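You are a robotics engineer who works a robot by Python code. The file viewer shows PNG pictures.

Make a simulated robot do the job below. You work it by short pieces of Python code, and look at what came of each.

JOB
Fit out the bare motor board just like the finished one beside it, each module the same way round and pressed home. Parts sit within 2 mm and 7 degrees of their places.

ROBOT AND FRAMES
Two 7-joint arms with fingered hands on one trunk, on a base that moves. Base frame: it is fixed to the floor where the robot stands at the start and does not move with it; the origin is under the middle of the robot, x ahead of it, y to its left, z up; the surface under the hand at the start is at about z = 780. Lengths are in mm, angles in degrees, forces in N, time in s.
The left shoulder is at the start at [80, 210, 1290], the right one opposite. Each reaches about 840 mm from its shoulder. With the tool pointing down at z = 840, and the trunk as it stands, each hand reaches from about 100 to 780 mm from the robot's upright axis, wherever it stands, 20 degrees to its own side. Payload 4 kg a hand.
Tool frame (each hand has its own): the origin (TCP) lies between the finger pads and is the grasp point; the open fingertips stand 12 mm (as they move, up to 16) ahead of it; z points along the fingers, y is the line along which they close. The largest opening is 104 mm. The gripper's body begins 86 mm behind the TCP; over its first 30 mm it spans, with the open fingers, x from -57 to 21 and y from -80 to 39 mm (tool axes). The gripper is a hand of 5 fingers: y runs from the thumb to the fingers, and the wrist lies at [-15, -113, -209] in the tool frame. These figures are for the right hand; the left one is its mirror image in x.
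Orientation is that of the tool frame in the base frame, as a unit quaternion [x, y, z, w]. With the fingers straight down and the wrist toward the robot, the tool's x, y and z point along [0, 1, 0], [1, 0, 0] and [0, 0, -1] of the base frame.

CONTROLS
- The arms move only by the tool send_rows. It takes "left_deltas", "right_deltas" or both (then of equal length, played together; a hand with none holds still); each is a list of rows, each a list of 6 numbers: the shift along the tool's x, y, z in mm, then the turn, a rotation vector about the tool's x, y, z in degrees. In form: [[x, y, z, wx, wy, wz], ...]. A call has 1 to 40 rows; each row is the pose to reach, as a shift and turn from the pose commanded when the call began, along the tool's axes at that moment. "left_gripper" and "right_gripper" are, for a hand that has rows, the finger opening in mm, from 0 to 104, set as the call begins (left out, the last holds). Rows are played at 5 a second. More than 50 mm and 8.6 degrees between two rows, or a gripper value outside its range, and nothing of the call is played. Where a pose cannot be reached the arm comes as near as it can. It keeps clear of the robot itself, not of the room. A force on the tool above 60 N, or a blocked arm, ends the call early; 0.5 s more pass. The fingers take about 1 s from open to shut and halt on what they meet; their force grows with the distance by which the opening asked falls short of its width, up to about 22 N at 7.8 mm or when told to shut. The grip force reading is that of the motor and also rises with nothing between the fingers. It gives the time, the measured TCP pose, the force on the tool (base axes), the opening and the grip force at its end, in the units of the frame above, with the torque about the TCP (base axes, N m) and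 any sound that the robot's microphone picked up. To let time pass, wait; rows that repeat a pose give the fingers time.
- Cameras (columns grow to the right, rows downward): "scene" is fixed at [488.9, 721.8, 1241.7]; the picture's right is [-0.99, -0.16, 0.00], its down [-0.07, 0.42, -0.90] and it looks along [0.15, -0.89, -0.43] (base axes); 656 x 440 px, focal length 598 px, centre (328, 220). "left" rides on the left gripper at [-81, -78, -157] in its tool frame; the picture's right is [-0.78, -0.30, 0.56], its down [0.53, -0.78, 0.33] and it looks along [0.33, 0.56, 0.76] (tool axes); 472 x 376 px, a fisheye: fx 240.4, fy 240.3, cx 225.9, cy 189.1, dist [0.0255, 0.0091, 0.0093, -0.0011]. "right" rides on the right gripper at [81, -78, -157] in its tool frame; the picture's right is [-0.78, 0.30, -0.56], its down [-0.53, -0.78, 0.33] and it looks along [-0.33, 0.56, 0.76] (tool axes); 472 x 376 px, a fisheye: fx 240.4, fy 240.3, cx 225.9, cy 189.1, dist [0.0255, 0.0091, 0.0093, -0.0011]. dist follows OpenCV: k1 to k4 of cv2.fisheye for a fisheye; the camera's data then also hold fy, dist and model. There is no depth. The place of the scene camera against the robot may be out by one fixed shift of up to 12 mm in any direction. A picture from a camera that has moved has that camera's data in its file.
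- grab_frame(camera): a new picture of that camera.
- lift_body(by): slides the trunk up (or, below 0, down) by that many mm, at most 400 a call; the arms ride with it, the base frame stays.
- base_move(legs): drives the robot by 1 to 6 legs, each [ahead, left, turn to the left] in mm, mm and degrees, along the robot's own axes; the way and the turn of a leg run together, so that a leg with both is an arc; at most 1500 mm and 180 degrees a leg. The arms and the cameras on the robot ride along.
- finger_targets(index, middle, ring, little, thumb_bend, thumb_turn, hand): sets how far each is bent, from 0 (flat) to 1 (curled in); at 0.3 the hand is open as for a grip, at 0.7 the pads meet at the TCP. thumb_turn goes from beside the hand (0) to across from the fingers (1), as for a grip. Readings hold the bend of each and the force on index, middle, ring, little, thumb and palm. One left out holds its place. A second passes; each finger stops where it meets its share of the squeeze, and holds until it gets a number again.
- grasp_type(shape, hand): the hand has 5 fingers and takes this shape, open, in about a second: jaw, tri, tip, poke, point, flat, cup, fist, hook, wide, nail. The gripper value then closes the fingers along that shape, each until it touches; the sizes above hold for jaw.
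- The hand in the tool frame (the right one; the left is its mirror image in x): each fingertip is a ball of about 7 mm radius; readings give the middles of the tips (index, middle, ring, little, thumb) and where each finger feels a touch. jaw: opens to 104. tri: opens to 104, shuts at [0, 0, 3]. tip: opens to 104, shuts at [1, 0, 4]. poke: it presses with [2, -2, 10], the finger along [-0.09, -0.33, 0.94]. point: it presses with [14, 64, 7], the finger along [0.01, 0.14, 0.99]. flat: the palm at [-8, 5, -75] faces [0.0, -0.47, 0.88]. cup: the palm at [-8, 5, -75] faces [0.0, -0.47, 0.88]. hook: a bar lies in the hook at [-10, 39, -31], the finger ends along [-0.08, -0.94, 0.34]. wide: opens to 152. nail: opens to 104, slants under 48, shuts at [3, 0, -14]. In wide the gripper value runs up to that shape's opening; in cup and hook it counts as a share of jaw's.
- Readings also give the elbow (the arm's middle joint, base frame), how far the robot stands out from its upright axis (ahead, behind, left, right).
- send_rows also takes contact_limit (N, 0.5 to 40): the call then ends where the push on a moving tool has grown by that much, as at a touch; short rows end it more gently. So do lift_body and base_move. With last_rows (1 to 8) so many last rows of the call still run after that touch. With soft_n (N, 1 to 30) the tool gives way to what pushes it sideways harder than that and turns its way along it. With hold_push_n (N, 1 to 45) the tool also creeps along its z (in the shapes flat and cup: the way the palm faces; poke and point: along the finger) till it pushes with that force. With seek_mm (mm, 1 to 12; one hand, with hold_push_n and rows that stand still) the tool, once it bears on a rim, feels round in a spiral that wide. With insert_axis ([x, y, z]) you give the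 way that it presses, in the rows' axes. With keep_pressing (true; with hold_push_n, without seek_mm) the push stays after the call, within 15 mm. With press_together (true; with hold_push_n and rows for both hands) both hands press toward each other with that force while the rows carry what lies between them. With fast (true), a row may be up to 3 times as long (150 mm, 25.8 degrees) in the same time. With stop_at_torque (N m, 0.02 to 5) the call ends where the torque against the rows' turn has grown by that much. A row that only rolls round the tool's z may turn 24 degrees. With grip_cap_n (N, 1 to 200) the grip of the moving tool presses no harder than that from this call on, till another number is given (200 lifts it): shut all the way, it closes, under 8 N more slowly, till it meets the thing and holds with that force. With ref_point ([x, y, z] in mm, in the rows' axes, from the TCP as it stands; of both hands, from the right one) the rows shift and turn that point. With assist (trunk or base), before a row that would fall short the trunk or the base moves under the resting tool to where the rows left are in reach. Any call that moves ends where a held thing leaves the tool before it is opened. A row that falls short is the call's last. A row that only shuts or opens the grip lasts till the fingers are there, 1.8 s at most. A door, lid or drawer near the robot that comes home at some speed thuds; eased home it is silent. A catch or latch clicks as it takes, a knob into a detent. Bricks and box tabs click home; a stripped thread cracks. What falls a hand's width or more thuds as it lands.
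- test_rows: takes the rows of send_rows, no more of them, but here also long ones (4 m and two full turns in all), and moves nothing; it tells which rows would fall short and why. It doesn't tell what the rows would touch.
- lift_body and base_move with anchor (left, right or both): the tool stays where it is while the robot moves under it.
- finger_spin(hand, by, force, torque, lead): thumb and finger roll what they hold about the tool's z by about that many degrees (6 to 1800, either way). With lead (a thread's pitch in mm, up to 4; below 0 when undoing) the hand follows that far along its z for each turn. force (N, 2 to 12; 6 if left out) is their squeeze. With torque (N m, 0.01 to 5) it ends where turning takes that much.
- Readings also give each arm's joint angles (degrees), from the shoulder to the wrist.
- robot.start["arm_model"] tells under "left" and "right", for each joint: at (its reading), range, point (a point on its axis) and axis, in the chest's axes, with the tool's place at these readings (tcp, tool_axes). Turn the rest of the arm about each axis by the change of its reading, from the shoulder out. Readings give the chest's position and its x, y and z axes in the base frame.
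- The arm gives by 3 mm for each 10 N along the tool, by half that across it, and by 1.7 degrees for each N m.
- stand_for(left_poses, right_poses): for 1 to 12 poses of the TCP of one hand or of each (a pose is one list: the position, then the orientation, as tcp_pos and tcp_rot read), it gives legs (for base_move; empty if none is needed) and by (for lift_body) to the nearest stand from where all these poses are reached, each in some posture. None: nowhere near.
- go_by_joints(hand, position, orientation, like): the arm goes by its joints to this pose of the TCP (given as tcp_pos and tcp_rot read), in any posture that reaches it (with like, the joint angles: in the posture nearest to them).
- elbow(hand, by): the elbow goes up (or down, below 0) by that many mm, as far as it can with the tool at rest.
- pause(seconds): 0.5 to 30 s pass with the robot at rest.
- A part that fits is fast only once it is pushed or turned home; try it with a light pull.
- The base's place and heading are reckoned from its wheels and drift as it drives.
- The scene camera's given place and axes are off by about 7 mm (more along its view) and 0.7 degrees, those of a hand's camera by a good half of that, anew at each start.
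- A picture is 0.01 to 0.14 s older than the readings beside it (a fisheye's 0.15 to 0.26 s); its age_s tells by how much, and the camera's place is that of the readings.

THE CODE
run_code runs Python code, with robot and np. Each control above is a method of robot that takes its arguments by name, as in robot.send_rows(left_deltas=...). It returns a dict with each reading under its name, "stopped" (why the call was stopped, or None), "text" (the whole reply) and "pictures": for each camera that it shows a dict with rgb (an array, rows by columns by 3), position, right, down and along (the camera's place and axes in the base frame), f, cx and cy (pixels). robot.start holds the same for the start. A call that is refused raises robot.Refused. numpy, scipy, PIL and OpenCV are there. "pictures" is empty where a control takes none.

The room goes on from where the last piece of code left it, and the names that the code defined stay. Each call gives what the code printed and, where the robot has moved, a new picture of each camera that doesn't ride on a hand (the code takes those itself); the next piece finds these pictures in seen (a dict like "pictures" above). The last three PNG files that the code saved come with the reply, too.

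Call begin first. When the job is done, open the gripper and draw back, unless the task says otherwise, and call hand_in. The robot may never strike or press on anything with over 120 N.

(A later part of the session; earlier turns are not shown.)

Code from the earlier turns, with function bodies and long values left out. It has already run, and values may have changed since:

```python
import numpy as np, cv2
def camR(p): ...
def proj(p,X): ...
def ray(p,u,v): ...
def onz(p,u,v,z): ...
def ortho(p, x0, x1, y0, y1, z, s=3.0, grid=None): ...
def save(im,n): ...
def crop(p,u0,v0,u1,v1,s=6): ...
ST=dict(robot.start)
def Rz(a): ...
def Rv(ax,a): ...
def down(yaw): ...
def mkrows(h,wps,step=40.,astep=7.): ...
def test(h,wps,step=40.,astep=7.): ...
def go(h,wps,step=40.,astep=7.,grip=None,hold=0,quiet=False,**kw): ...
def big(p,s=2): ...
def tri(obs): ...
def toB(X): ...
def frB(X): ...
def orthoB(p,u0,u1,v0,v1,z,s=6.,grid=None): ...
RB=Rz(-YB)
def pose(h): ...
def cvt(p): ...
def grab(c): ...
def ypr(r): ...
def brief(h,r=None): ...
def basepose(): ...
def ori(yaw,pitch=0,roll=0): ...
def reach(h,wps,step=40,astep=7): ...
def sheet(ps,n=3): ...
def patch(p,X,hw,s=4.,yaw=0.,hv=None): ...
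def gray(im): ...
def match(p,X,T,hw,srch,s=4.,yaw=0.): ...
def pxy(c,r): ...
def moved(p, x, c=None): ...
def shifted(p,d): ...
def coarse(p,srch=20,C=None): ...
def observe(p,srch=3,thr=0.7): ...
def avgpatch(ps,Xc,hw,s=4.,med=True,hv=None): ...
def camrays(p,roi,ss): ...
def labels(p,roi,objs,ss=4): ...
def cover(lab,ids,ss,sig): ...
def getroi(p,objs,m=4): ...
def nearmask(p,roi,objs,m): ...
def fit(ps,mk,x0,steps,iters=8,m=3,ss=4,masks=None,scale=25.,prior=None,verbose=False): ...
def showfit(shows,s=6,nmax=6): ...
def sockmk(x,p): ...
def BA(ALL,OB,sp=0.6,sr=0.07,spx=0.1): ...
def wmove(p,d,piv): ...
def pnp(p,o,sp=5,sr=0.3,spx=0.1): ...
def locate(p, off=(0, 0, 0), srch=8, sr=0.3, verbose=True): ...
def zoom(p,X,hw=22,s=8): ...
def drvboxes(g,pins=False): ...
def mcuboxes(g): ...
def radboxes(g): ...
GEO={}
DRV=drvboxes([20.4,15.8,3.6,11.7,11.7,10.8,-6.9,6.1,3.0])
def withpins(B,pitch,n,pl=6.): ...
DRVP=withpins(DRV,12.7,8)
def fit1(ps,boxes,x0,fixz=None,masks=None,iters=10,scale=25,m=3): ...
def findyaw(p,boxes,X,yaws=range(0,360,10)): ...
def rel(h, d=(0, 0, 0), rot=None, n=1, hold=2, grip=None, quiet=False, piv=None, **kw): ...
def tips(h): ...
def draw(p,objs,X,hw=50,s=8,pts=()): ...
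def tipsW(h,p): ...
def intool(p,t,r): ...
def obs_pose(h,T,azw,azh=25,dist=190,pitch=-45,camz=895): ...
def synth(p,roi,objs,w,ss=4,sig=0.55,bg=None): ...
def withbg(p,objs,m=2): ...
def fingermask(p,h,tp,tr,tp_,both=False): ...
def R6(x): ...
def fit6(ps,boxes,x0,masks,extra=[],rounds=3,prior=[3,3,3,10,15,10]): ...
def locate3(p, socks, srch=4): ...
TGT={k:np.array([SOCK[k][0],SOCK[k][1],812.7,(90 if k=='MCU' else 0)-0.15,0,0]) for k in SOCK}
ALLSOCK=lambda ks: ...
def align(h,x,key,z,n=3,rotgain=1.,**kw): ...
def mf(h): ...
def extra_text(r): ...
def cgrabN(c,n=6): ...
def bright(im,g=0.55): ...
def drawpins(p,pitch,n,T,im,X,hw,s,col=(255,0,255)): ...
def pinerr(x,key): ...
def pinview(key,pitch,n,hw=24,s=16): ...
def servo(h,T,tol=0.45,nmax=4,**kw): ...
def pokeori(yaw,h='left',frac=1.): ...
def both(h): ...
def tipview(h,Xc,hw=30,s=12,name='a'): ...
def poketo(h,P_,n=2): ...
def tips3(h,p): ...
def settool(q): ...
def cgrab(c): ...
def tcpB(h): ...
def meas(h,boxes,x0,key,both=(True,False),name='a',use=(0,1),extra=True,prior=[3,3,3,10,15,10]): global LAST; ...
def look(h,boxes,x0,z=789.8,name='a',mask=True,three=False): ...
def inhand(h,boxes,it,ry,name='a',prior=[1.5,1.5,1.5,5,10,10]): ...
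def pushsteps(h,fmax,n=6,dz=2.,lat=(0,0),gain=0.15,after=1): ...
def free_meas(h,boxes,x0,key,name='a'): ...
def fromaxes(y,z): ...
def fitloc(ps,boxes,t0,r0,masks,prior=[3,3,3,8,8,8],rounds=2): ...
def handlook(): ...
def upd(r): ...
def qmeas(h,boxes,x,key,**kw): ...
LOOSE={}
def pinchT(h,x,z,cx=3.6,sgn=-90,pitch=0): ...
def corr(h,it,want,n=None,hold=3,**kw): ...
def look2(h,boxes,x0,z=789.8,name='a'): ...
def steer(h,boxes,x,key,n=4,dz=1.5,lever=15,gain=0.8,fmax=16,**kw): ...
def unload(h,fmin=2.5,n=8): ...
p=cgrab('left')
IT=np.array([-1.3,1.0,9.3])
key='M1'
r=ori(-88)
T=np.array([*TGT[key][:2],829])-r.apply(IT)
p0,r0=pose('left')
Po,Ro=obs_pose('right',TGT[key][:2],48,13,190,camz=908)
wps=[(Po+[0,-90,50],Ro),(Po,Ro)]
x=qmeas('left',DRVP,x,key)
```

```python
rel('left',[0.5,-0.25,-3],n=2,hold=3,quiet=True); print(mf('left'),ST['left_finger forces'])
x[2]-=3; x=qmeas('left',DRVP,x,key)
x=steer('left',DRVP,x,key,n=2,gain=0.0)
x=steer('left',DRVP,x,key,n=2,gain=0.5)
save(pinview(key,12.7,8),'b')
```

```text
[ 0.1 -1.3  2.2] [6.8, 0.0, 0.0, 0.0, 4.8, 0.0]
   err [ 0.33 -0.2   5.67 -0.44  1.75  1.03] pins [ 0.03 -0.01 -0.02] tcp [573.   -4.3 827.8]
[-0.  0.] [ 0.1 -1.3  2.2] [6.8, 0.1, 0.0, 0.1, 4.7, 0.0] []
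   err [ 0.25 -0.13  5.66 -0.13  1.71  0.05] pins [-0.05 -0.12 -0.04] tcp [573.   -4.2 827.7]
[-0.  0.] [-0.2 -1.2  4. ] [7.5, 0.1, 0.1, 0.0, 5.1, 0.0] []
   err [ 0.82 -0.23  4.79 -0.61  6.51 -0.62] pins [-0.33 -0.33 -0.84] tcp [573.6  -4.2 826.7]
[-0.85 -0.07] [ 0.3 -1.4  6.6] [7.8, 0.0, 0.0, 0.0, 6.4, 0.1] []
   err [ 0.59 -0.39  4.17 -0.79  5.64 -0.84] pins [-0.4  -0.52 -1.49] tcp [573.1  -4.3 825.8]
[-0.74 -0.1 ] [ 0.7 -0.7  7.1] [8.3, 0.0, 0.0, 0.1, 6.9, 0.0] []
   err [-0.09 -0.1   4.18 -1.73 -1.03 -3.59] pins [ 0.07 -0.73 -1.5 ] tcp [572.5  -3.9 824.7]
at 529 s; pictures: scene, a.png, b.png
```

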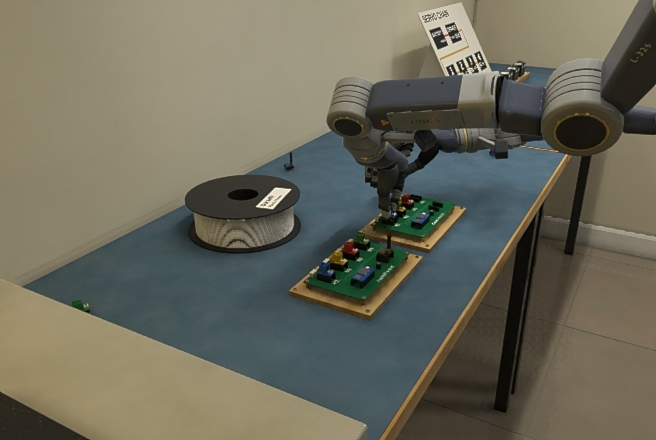

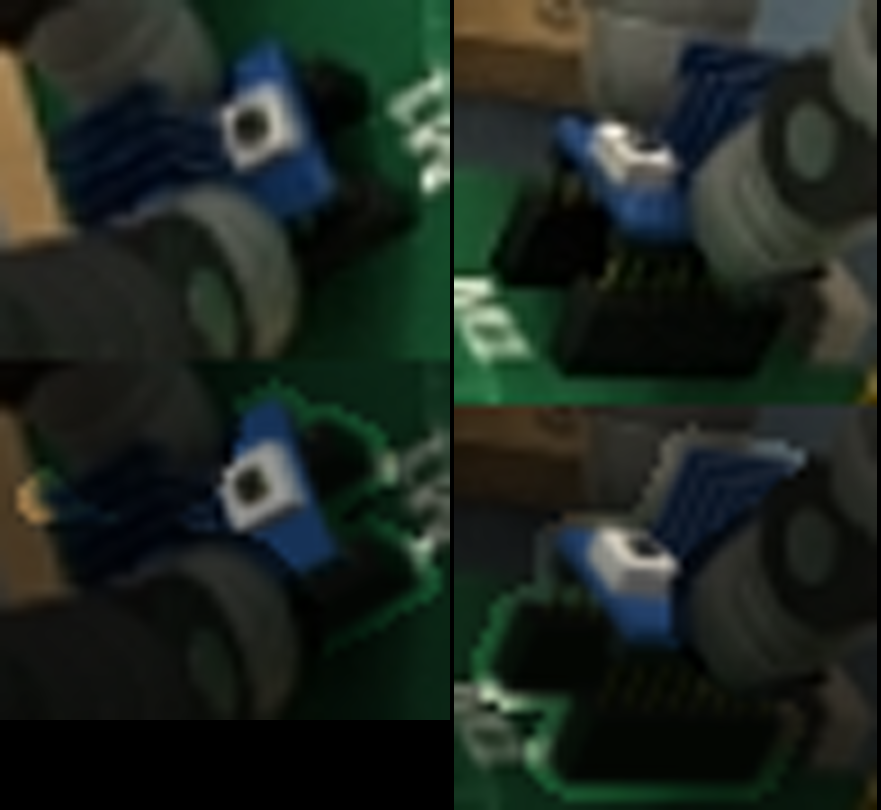

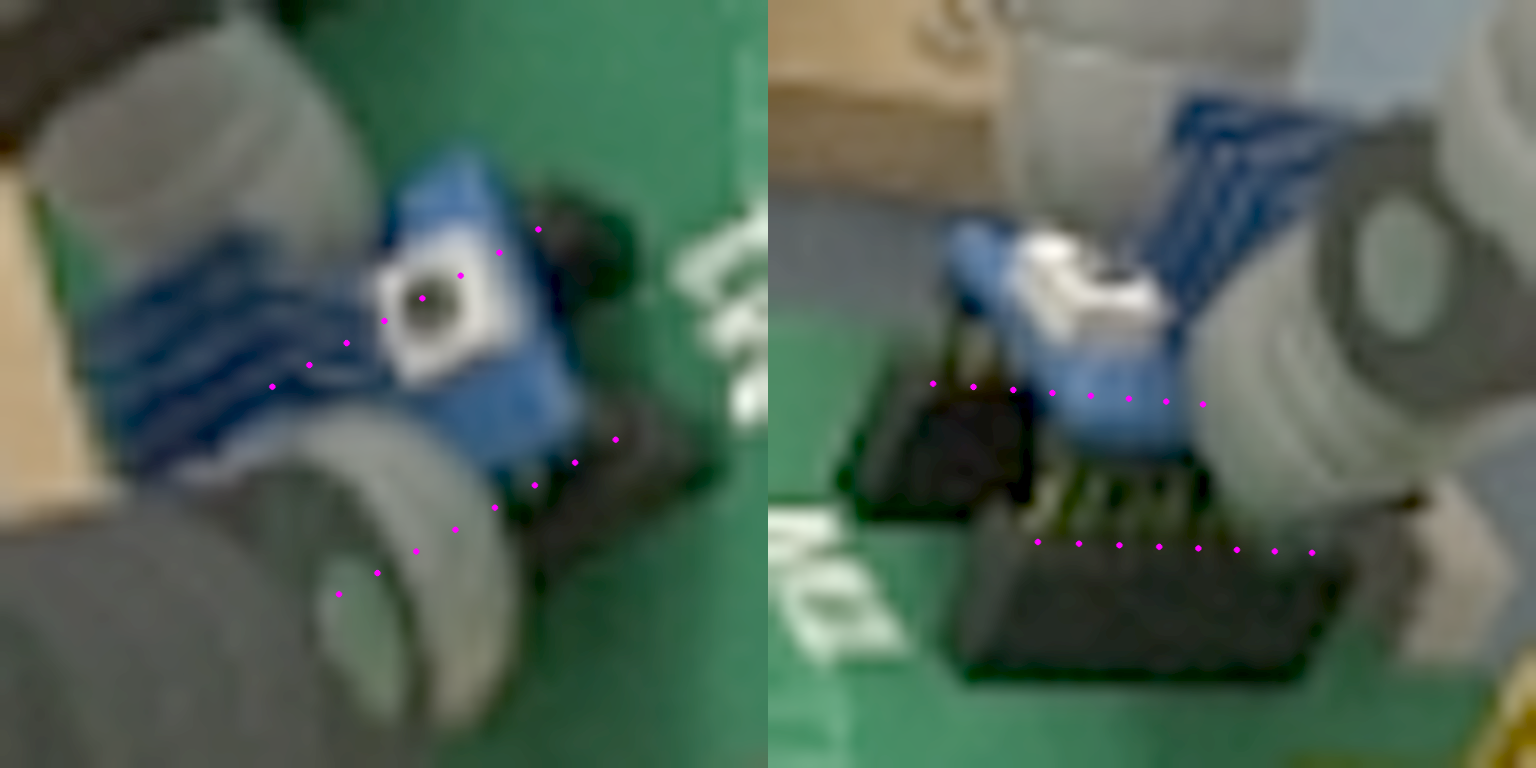

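```python
x[3:]=[0,1,0]
x=steer('left',DRVP,x,key,n=5,gain=0.4)
save(pinview(key,12.7,8),'b')
```

```text
[-0.1 -0. ] [ 1.2 -1.2  8.7] [8.8, 0.1, 0.0, 0.1, 7.4, 0.1] []
   err [-0.14  0.03  3.89 -1.52 -0.65 -3.11] pins [-0.04 -0.52 -1.79] tcp [572.3  -3.9 824.3]
[ 0.06 -0.33] [1.  0.3 9.9] [8.2, 0.0, 0.0, 0.0, 8.6, 0.1] []
   err [ 0.35 -0.22  3.18 -2.32  2.55 -2.5 ] pins [-0.12 -0.64 -2.5 ] tcp [572.8  -4.3 823.4]
[-0.28 -0.25] [ 1.6  0.1 10.9] [7.4, 0.0, 0.0, 0.0, 7.6, 0.0] ['heard: snap']
   err [ 0.64  0.09  1.96  0.14  5.01 -1.52] pins [-0.24 -0.18 -3.7 ] tcp [573.   -4.  822.7]
at 532 s; pictures: scene, a.png, b.png
```

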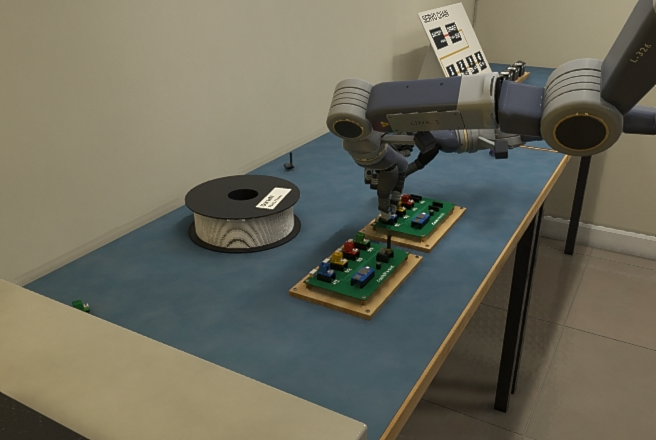

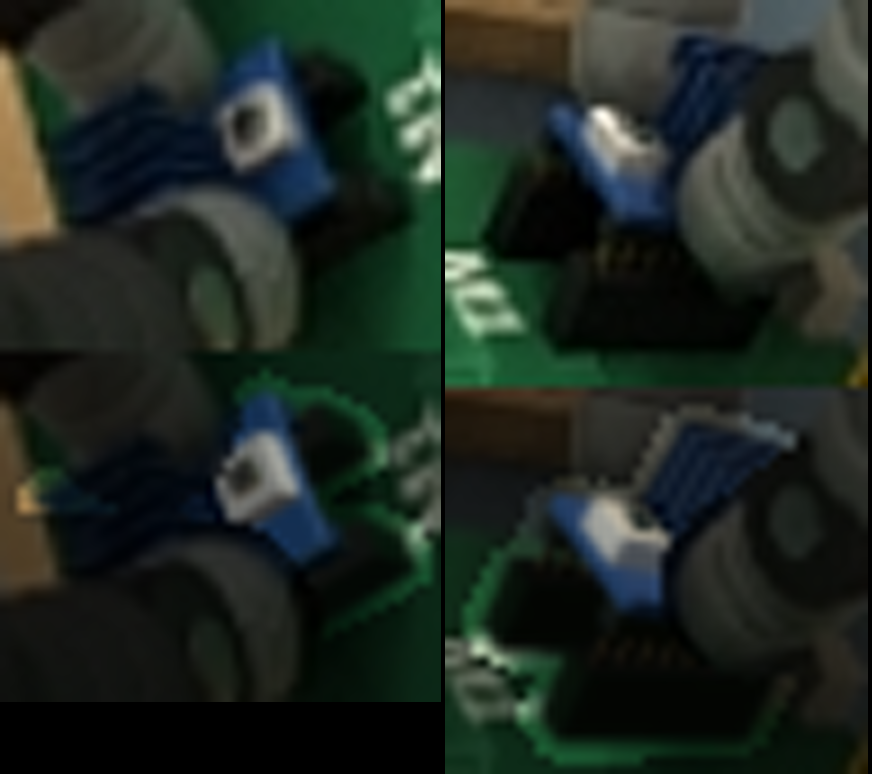

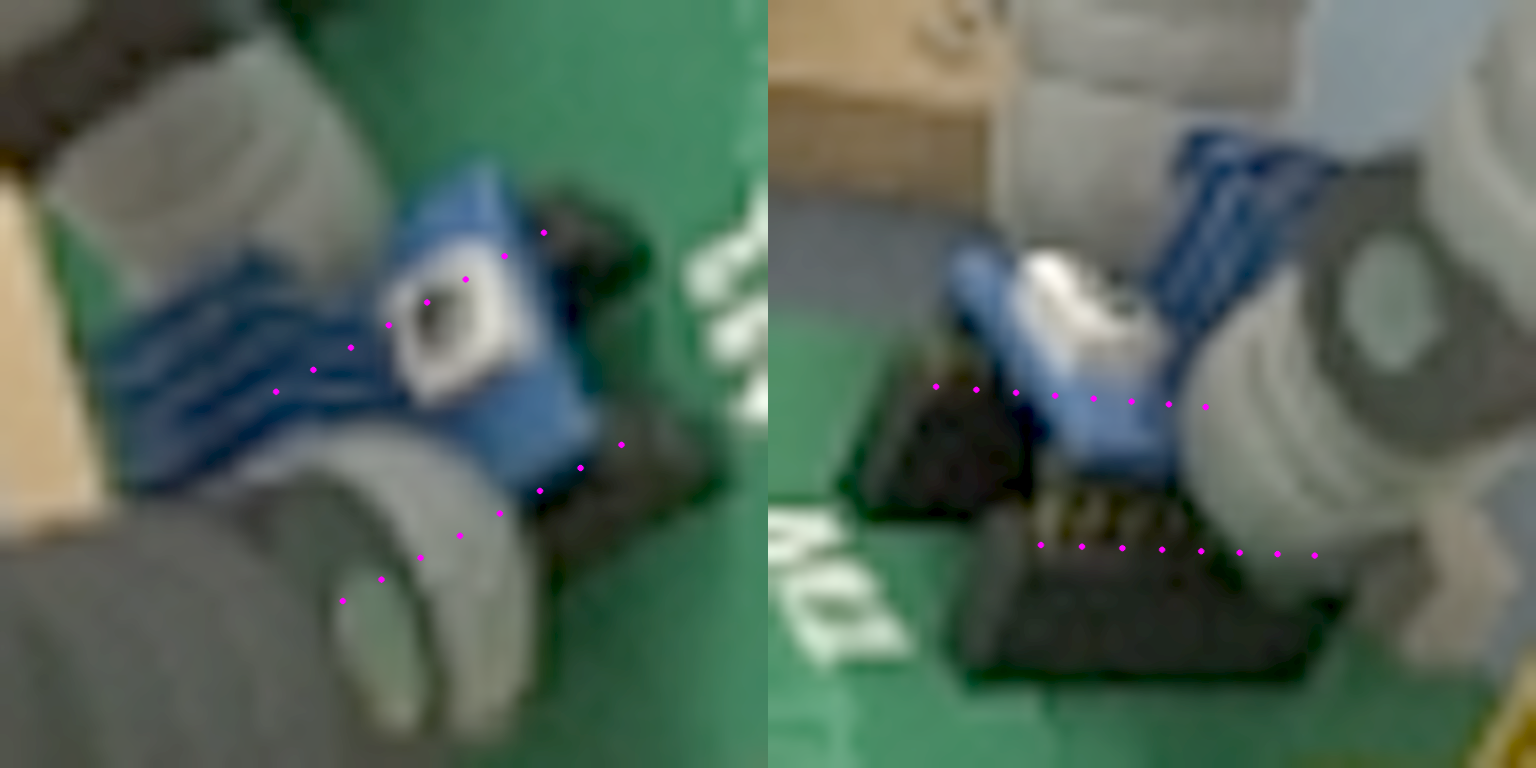

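```python
x=qmeas('left',DRVP,TGT[key]+[0,0,0.8,0,0,0],key)
for i in range(2):
    r=rel('left',[0,0,-1.5],n=1,hold=3,quiet=True); print(mf('left'),ST['left_finger forces'],extra_text(r))
    x=qmeas('left',DRVP,x,key)
save(pinview(key,12.7,8),'b')
```

```text
err [ 0.62 -0.02  2.07 -0.45  3.82 -1.8 ] pins [-0.05 -0.33 -3.6 ] tcp [573.   -4.  822.7]
[ 0.5  0.3 10. ] [7.4, 0.0, 0.0, 0.1, 9.2, 0.0] []
   err [ 0.28 -0.05 -0.04 -0.79  3.37 -3.5 ] pins [-0.32 -0.65 -5.7 ] tcp [572.7  -4.  820.8]
[ 0.4  0.6 13. ] [8.3, 0.1, 0.0, 0.1, 9.8, 0.0] []
   err [ 0.17 -0.27 -0.1  -1.91  0.63 -2.84] pins [ 0.04 -0.77 -5.79] tcp [572.6  -4.  820.5]
at 534 s; pictures: scene, a.png, b.png
```

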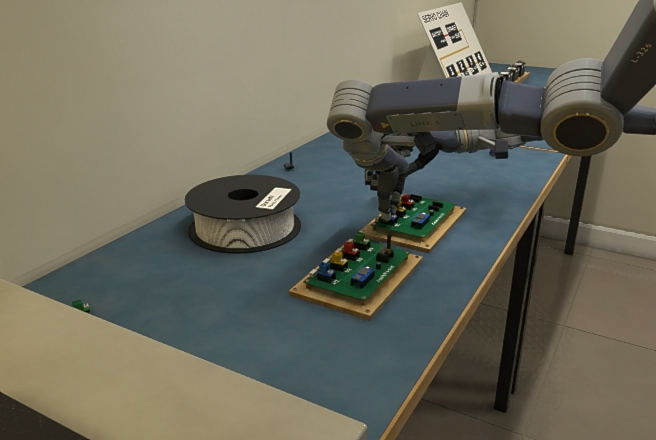

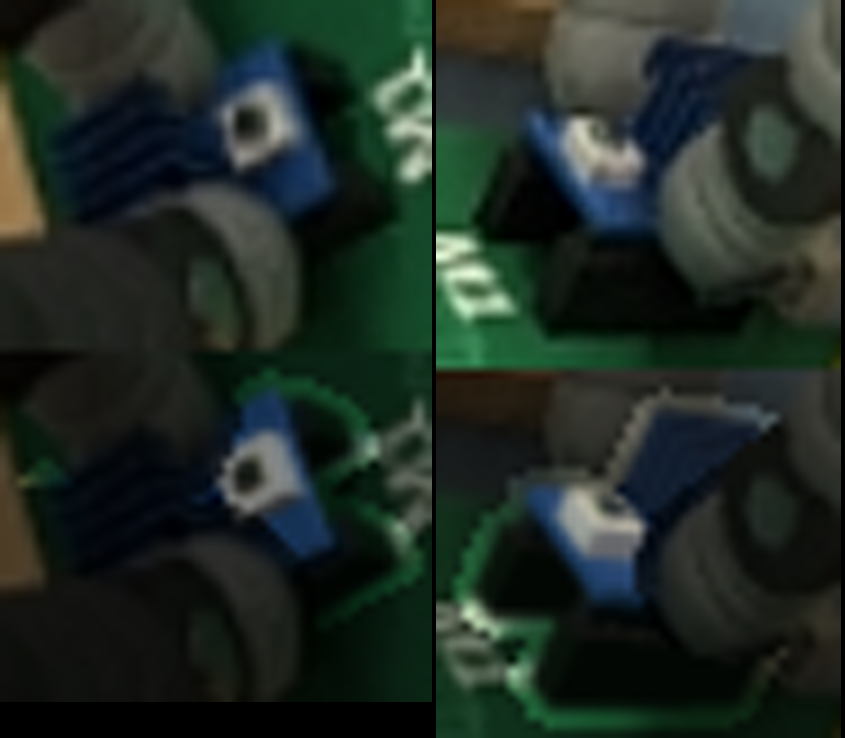

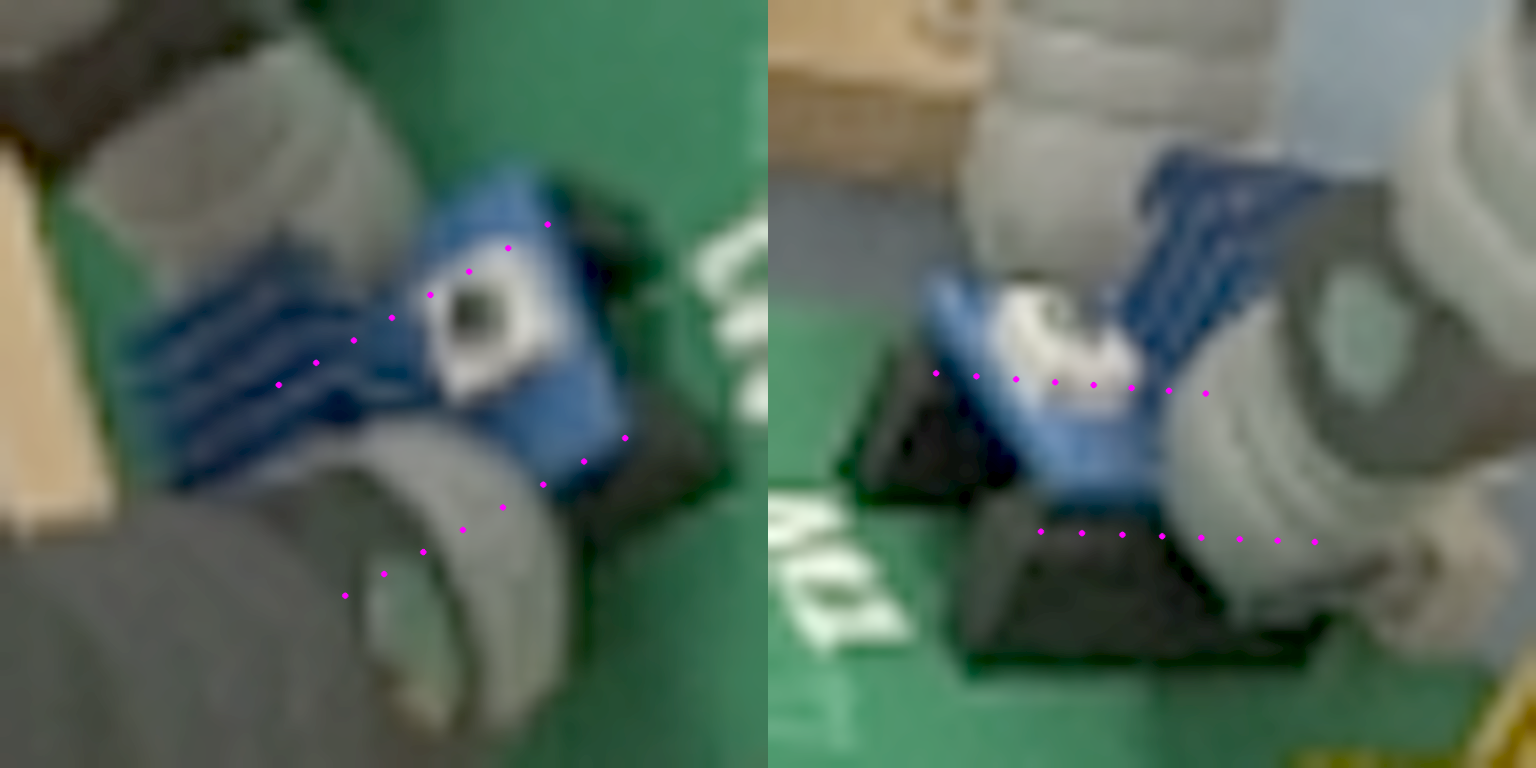

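```python
r=rel('left',[0,0,-1.2],n=1,hold=3,quiet=True); print(mf('left'),ST['left_finger forces'],extra_text(r))
unload('left')
rel('left',[0,0,0],n=1,hold=4,grip=19)
rel('left',[0,0,28],n=3,hold=4)
x=free_meas('left',DRVP,TGT[key],key)
save(np.hstack([bright(zoom(cgrab(c),[571,-35,815],60,7),.7) for c in('left','right')]),'b')
```

```text
[ 0.6  0.4 14.7] [8.9, 0.0, 0.1, 0.0, 10.8, 0.0] []
 unload [ 0.6 -0.4  9.7]
 unload [ 0.8 -0.1  5.8]
 unload [ 0.9 -0.4  2.4]
left pos [571.7  -4.5 819.8] ypr [-89.1  -2.1   1.1] F [-0.3  0.3  0.3] w 18.4 gf 0.1 ff [0.1, 0.1, 0.0, 0.1, 0.0, 0.0] J [ -30.   40.   48.   50.   10.  -85. -100.] stopped: None
left pos [572.1  -5.1 848.6] ypr [-89.1  -2.1   1.1] F [-0.8  0.6  1.1] w 18.4 gf 0.1 ff [0.1, 0.0, 0.1, 0.0, 0.0, 0.0] J [-31.  41.  47.  55.  10. -90. -97.] stopped: None
 feats ['M1', 'M2', 'M3', 'M4', 't2', 't3', 't4', 'cap'] [ 1.65  1.54 -0.01 -0.03  0.01 -0.  ] [0.04 0.02 0.08 0.07 0.1  0.05 0.03 0.34]
err [-0.29 -0.25 -0.31 -2.09 -0.03 -2.78] pins [-0.3  -0.74 -6.  ] rms 8.0
at 540 s; pictures: scene, a.png, b.png
```

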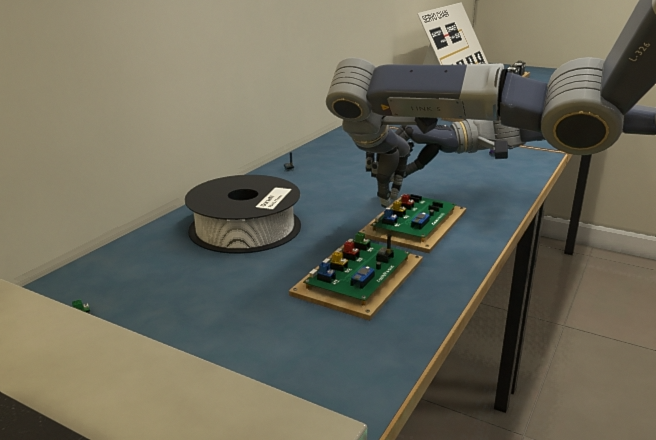

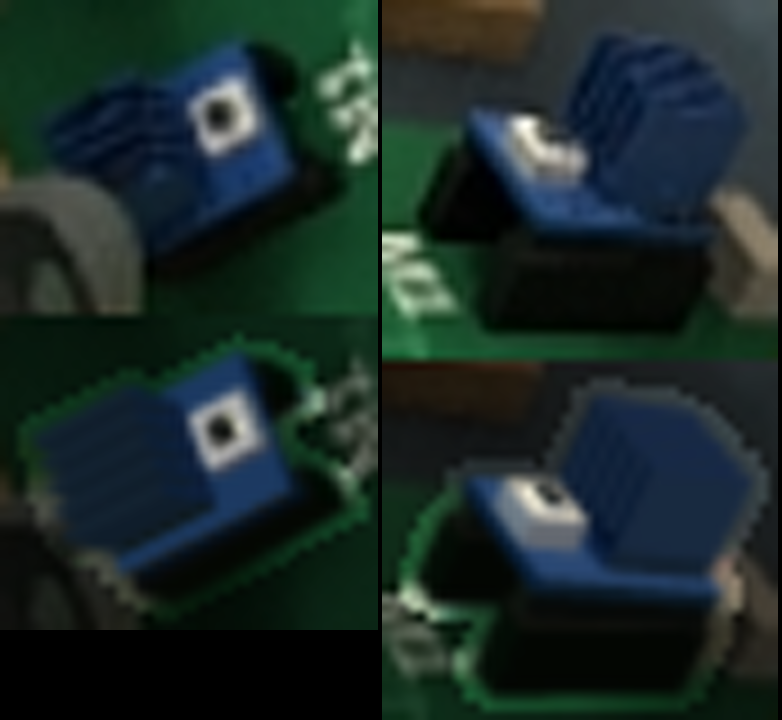

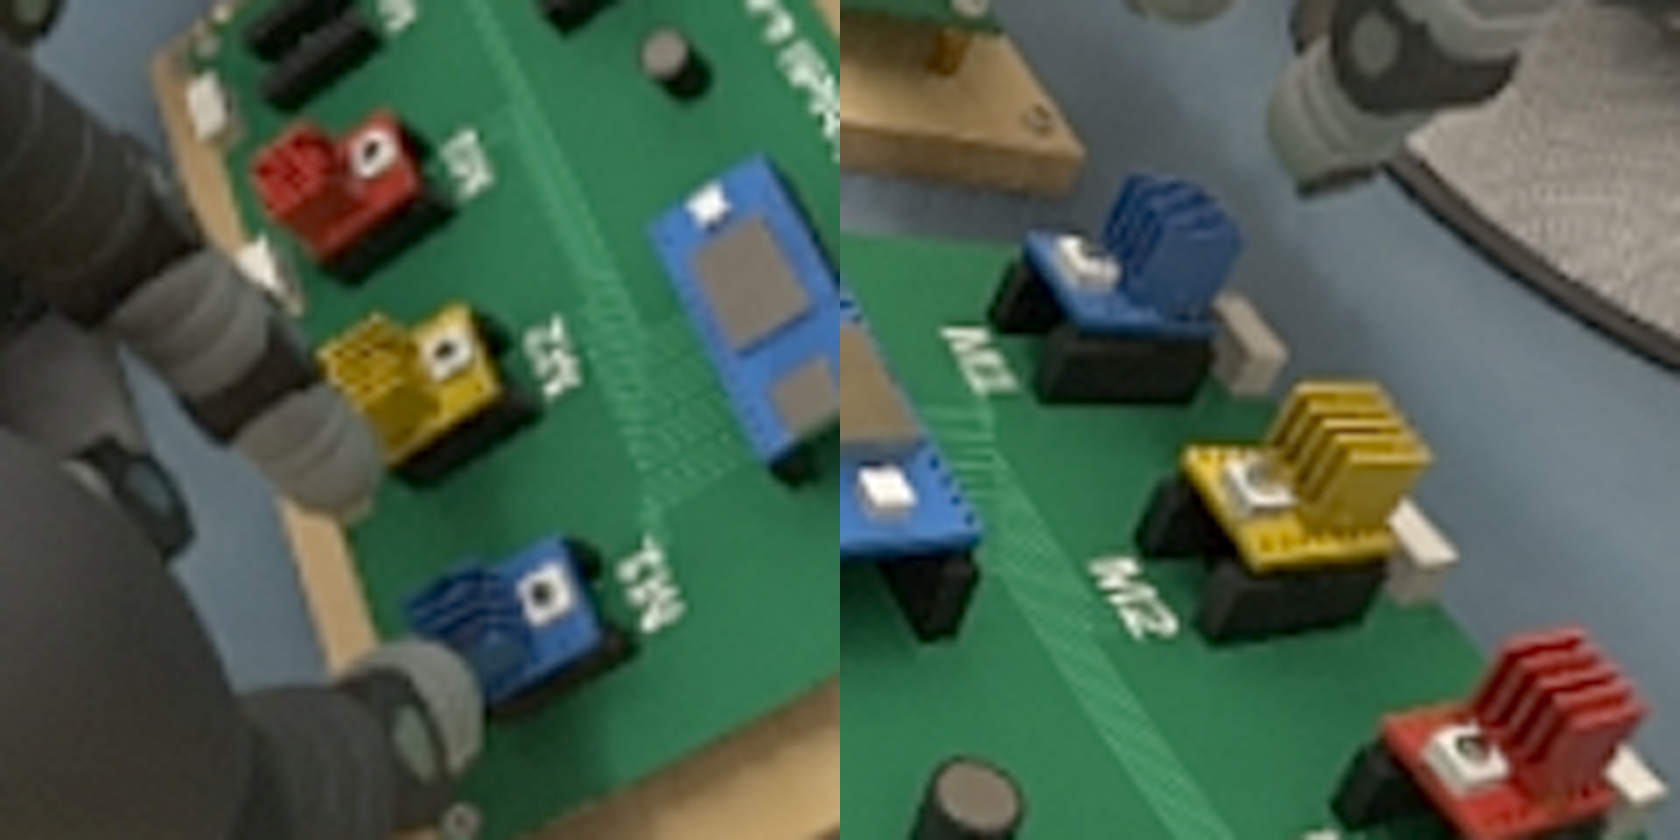

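```python
go('right',[(pose('right')[0]+[0,-90,60],None)],grip=26)
go('left',[(pose('left')[0]+[0,0,70],None),([560,200,960],ori(-30))],grip=26)
for h,P_,R_ in(('right',[800,-260,900],ori(0,-35)),('left',[740,400,920],ori(10,-35))):
    print(reach(h,[(P_,R_)]))
print(ST['left_elbow'],ST['right_elbow'])
print(ST['stands out'] if 'stands out' in ST else [k for k in ST])
```

```text
right pos [ 625.3 -205.8  911.8] ypr [ 34.8 -44.8   0.5] F [0.2 0.5 0. ] w 21.7 gf 0.1 ff [0.1, 0.1, 0.0, 0.0, 0.1, 0.0] J [ -5.  11.  30.  74.  79. -59. -92.] stopped: None
left pos [559.1 200.4 957.5] ypr [-29.9   0.3  -0. ] F [-0.3 -0.6  0.8] w 25.6 gf 0.0 ff [0.0, 0.0, 0.1, 0.0, 0.1, 0.0] J [-30.  36.  62.  96.   1. -96. -62.] stopped: None
(True, 'every row is in reach\nright fingertips at the last pose, as now bent (base frame): [[672.0, -533.0, 909.0], [624.0, -524.0, 939.0], [611.0, -537.0, 944.0], [602.0, -546.0, 948.0], [641.0, -521.0, 888.0]]')
(True, 'every row is in reach\nleft fingertips at the last pose, as now bent (base frame): [[852.0, 108.0, 930.0], [807.0, 126.0, 958.0], [801.0, 144.0, 963.0], [799.0, 155.0, 967.0], [819.0, 115.0, 907.0]]')
[277.7, -15.5, 1045.8] [79.9, -270.5, 996.9]
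[599.0, 270.0, 354.0, 373.0]
at 545 s; pictures: scene
```

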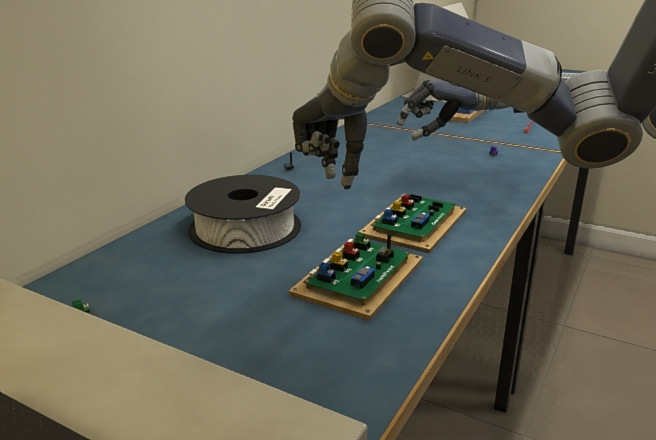

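```python
go('right',[([800,-270,900],ori(0,-35))],hold=4)
go('left',[([680,380,950],ori(10,-25)),([750,400,920],ori(10,-35))],hold=4)
print(RB.apply(ST['left_elbow']),RB.apply(ST['right_elbow']))
pl=cgrab('left'); pr=cgrab('right')
save(np.hstack([big(pl),big(pr)]),'a')
save(np.hstack([bright(zoom(pl,[845,424,792],30,12),.7),bright(zoom(pr,[896,-200,800],30,12),.7)]),'b')
```

```text
right pos [ 798.4 -269.9  903.4] ypr [  0.  -35.1  -0. ] F [ 0.1 -0.1 -0.6] w 21.7 gf 0.1 ff [0.0, 0.0, 0.0, 0.0, 0.1, 0.1] J [ -8.  37.  32.  47.  41. -16. -64.] stopped: None
left pos [751.9 398.5 924. ] ypr [ 10.3 -34.9  -0.5] F [-0.2  0.7 -0.7] w 25.7 gf 0.0 ff [0.0, 0.1, 0.0, 0.1, 0.0, 0.0] J [ -3.  46.  67.  52.  33. -35. -84.] stopped: None
[ 336.05704974  155.42107103 1078.6       ] [ 291.19320571 -202.54608598 1041.7       ]
at 550 s; pictures: scene, a.png, b.png
```

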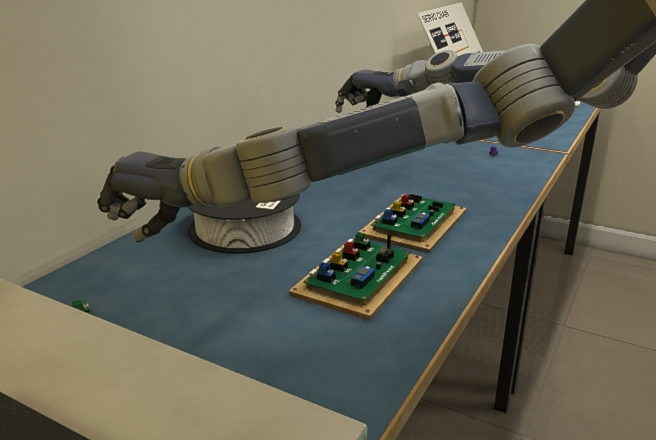

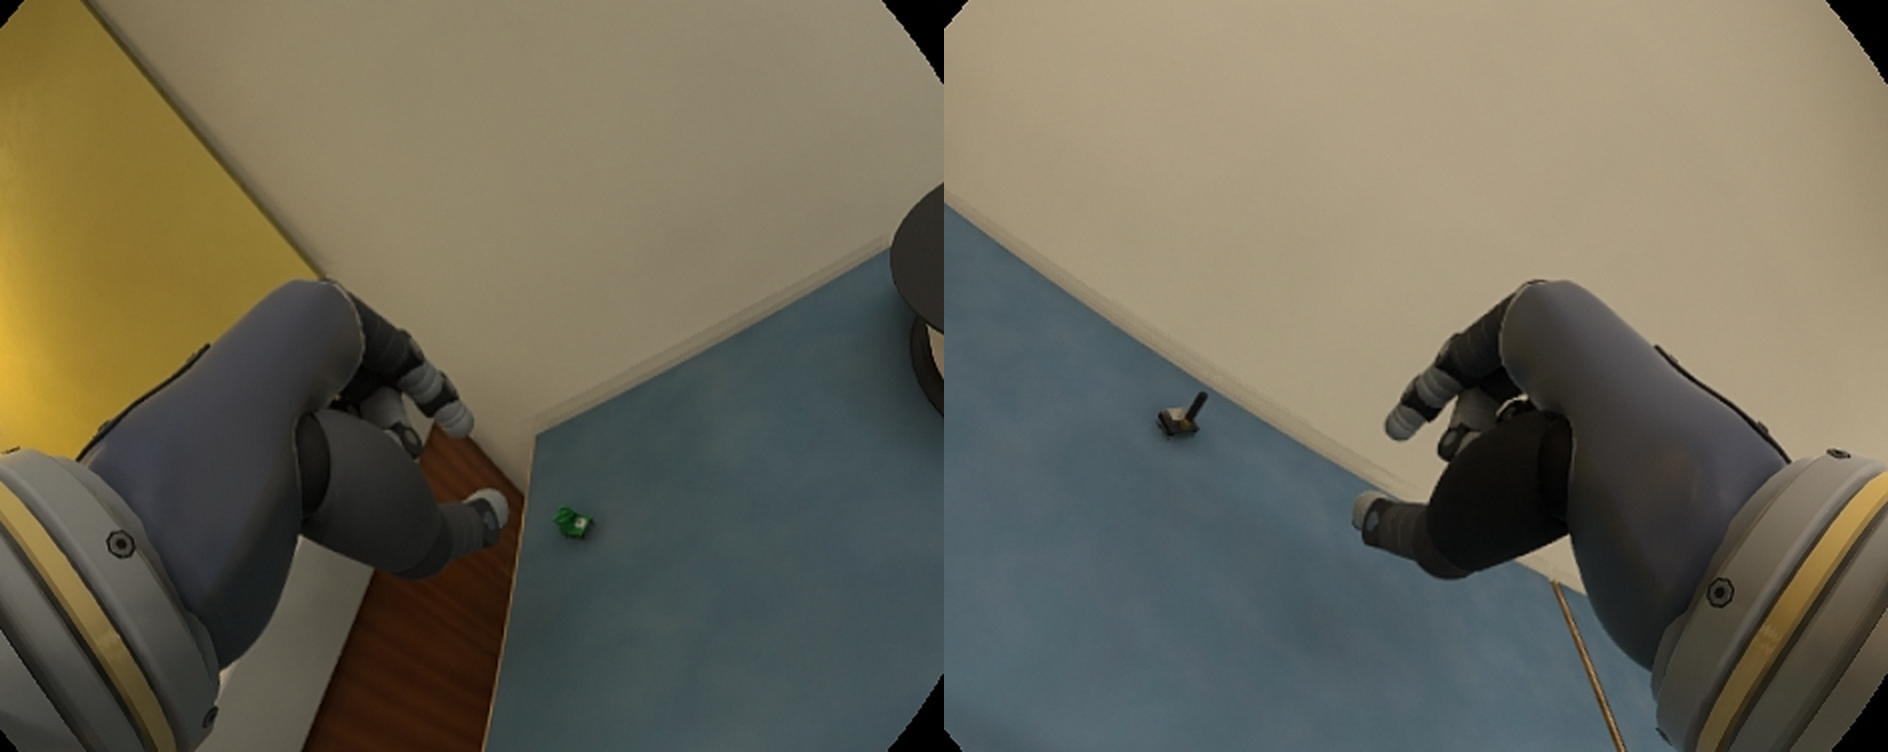

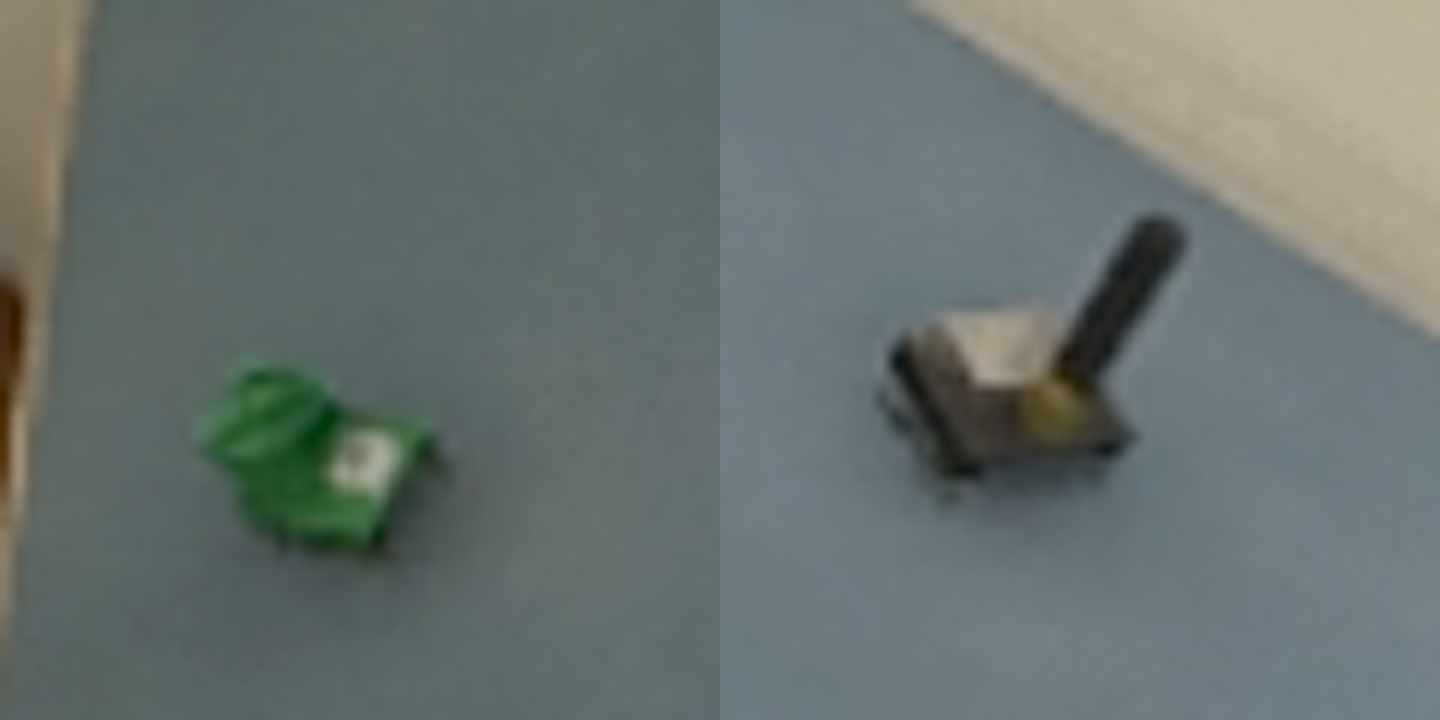

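```python
print(findyaw(pl,DRV,[845,424,789.8]))
a=findyaw(pl,DRV,[845,424,789.8])[0][1]
xg,sd,rms,sh=fit1([pl],DRV,[845,424,a],fixz=789.8); print(xg,rms); im1=showfit(sh,14)
g=GEO['RAD'].copy(); g[5]=3.1; g[8]=34
RAD=radboxes(g)
c=onz(pr,*( (proj(pr,[896,-200,800])+np.array([(1000-720-360)/12,(400-360)/12]))),789.8); print(c)
print(findyaw(pr,RAD,[*c[:2],789.8]))
a=findyaw(pr,RAD,[*c[:2],789.8])[0][1]
xr,sd,rms,sh=fit1([pr],RAD,[*c[:2],a],fixz=789.8); print(xr,rms); im2=showfit(sh,14)
save(im1,'a'); save(im2,'b')
```

```text
[(np.float64(10.03817751551166), 290), (np.float64(10.070699753466757), 310), (np.float64(10.090970317672904), 300)]
[844.71840076 425.66219893 295.88361431] 6.206886110992707
[ 896.18090714 -194.97236384  789.8       ]
[(np.float64(10.440133088149416), 50), (np.float64(10.526885656643561), 60), (np.float64(10.648077346122394), 40)]
[ 899.700106   -195.75142081   51.15190691] 7.184164443456376
at 550 s; pictures: a.png, b.png
```

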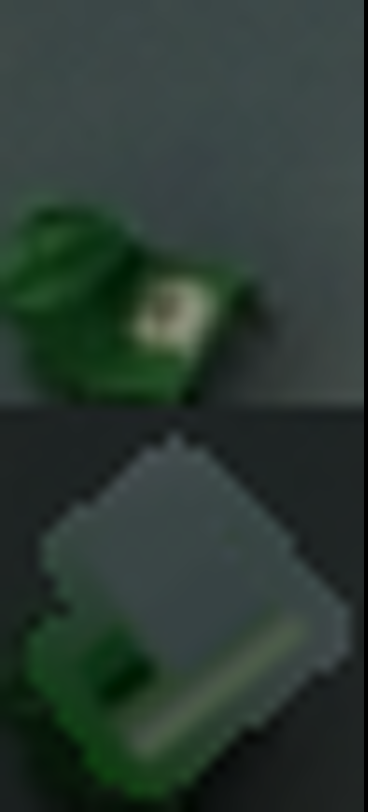

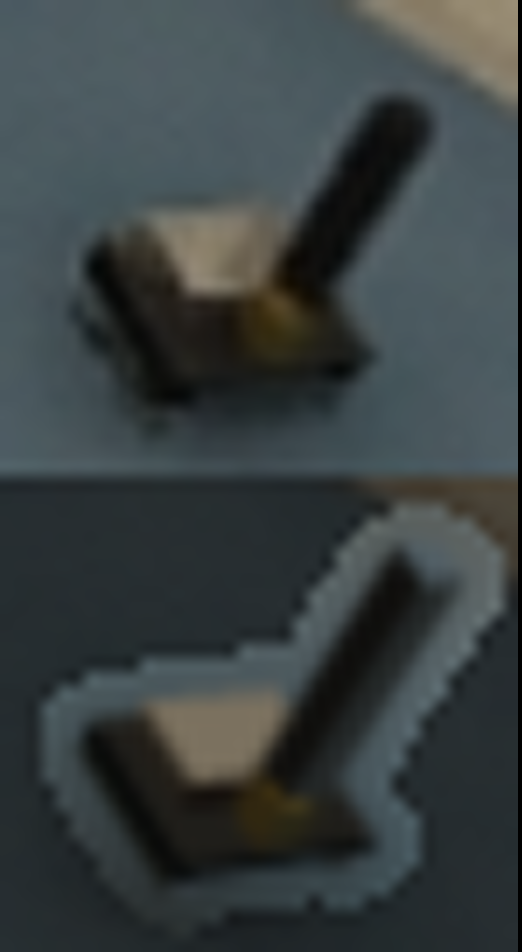

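```python
c=onz(pl,*(proj(pl,[845,424,792])+np.array([(325-360)/12,(470-360)/12])),789.8); print(c)
fy=findyaw(pl,DRV,c); print(fy)
xg,sd,rms,sh=fit1([pl],DRV,[*c[:2],fy[0][1]],fixz=789.8); print(xg,rms); save(showfit(sh,14),'a')
LOOSE['green']=xg; LOOSE['radio']=xr
def toBase(P,R): return [float(v) for v in list(RB.inv().apply(P))+list((RB.inv()*R).as_quat())]
T,r=pinchT('left',xg,799.3,cx=1,sgn=-88); print(T,ypr(r))
print(robot.stand_for(left_poses=[toBase(T,r),toBase(T+[0,0,50],r)])['text'])
for h,yw in(('left',xr[2]-90),('right',xr[2]-90),('right',xr[2]),('right',0)):
    T=np.array([*xr[:2],793 if yw!=0 else 812]); r=ori(yw)
    print(h,yw,robot.stand_for(**{h+'_poses':[toBase(T,r),toBase(T+[0,0,50],r)]})['text'])
```

```text
[832.31783369 429.55061688 789.8       ]
[(np.float64(5.213919292111081), 70), (np.float64(5.3084079796495995), 60), (np.float64(5.736527884013877), 80)]
[833.73788137 430.1111843   60.10338324] 5.007512299611254
[834.70419554 431.86190375 799.3       ] [-27.9   0.    0. ]
legs: [[225.0, 150.0, 0.0]]
by: -100.0
left -38.848093088059194 legs: [[300.0, -150.0, 0.0]]
by: -100.0
right -38.848093088059194 legs: [[300.0, 75.0, 0.0]]
by: 0.0
right 51.151906911940806 legs: [[300.0, 0.0, 0.0]]
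by: -100.0
right 0 legs: [[225.0, 0.0, 0.0]]
by: -100.0
at 550 s; pictures: scene, a.png
```

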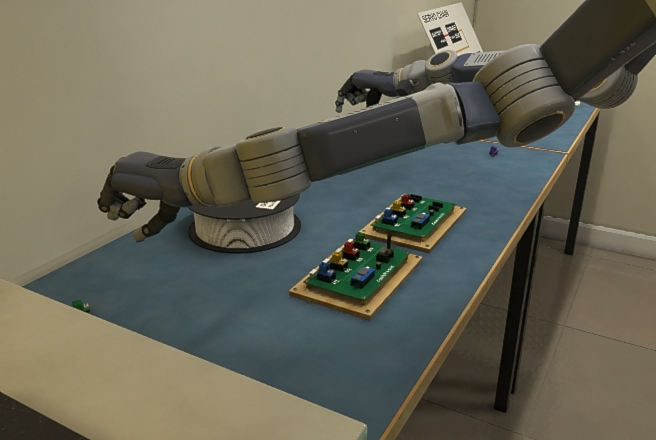

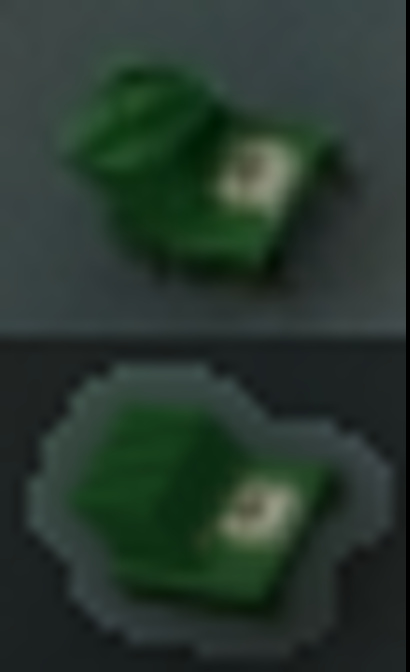

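```python
go('right',[([600,-380,1050],ori(0,-15))])
wps=[([600,300,1020],ori(-20,-15)),([560,60,1020],ori(-75,-20)),([520,20,1020],ori(-125,-30))]
ok,t=reach('left',wps); print(t)
if ok:
    go('left',wps,hold=4)
    p=cgrab('left'); im=big(p)
    for z in (780,):
        for u in (148,248,348,388):
            pts=proj(p,[[u,v,z] for v in range(-330,300,20)])*2
            cv2.polylines(im,[pts.astype(np.int32)],False,(255,255,0),1)
    save(im,'a'); print(p['position'])
print(ST.get('chest'),[k for k in ST])
```

```text
right pos [ 602.5 -380.4 1046.6] ypr [ -0.2 -15.   -0. ] F [-0.2 -0.1  0.3] w 21.7 gf 0.0 ff [0.0, 0.0, 0.0, 0.1, 0.0, 0.0] J [ -7.  35.  46. 102.   8. -85. -40.] stopped: None
every row is in reach
left fingertips at the last pose, as now bent (base frame): [[476.0, -174.0, 1021.0], [518.0, -156.0, 1054.0], [534.0, -165.0, 1059.0], [543.0, -172.0, 1064.0], [506.0, -154.0, 1001.0]]
left pos [ 515.3   21.6 1015.1] ypr [-125.1  -30.     0. ] F [ 1.1 -0.1  0.8] w 25.7 gf 0.0 ff [0.1, 0.0, 0.0, 0.0, 0.0, 0.0] J [  11.   53.  -29.   47.   89. -116.  -96.] stopped: None
[ 535.67676799  184.73612458 1112.42510418]
None ['stopped', 'text', 't', 'left_tcp_pos', 'left_tcp_rot', 'left_force', 'left_wrist_torque', 'left_width', 'left_finger_force', 'left_shape', 'left_bend', 'left_finger forces', 'left_fingertips', 'left_joint angles', 'left_elbow', 'right_tcp_pos', 'right_tcp_rot', 'right_force', 'right_wrist_torque', 'right_width', 'right_finger_force', 'right_shape', 'right_bend', 'right_finger forces', 'right_fingertips', 'right_joint angles', 'right_elbow', 'trunk travel left (down, up)', 'robot x, y, heading', 'stands out', 'chest position', 'chest axes', 'pictures', 'arm_model', "left joints allow a turn about the tool's z of", "right joints allow a turn about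 the tool's z of", 'stopped in row 5 (left hand)', 'stopped in row 7 (left hand)', 'heard', 'stopped in row 9 (left hand)', 'stopped in row 3 (left hand)', 'stopped in row 8 (left hand)', 'stopped in row 6 (left hand)', 'stopped in row 9 (right hand)', 'stopped in row 10 (left hand)', 'stopped in row 2 (left hand)', 'left_mean force', 'right_mean force']
at 558 s; pictures: scene, a.png
```

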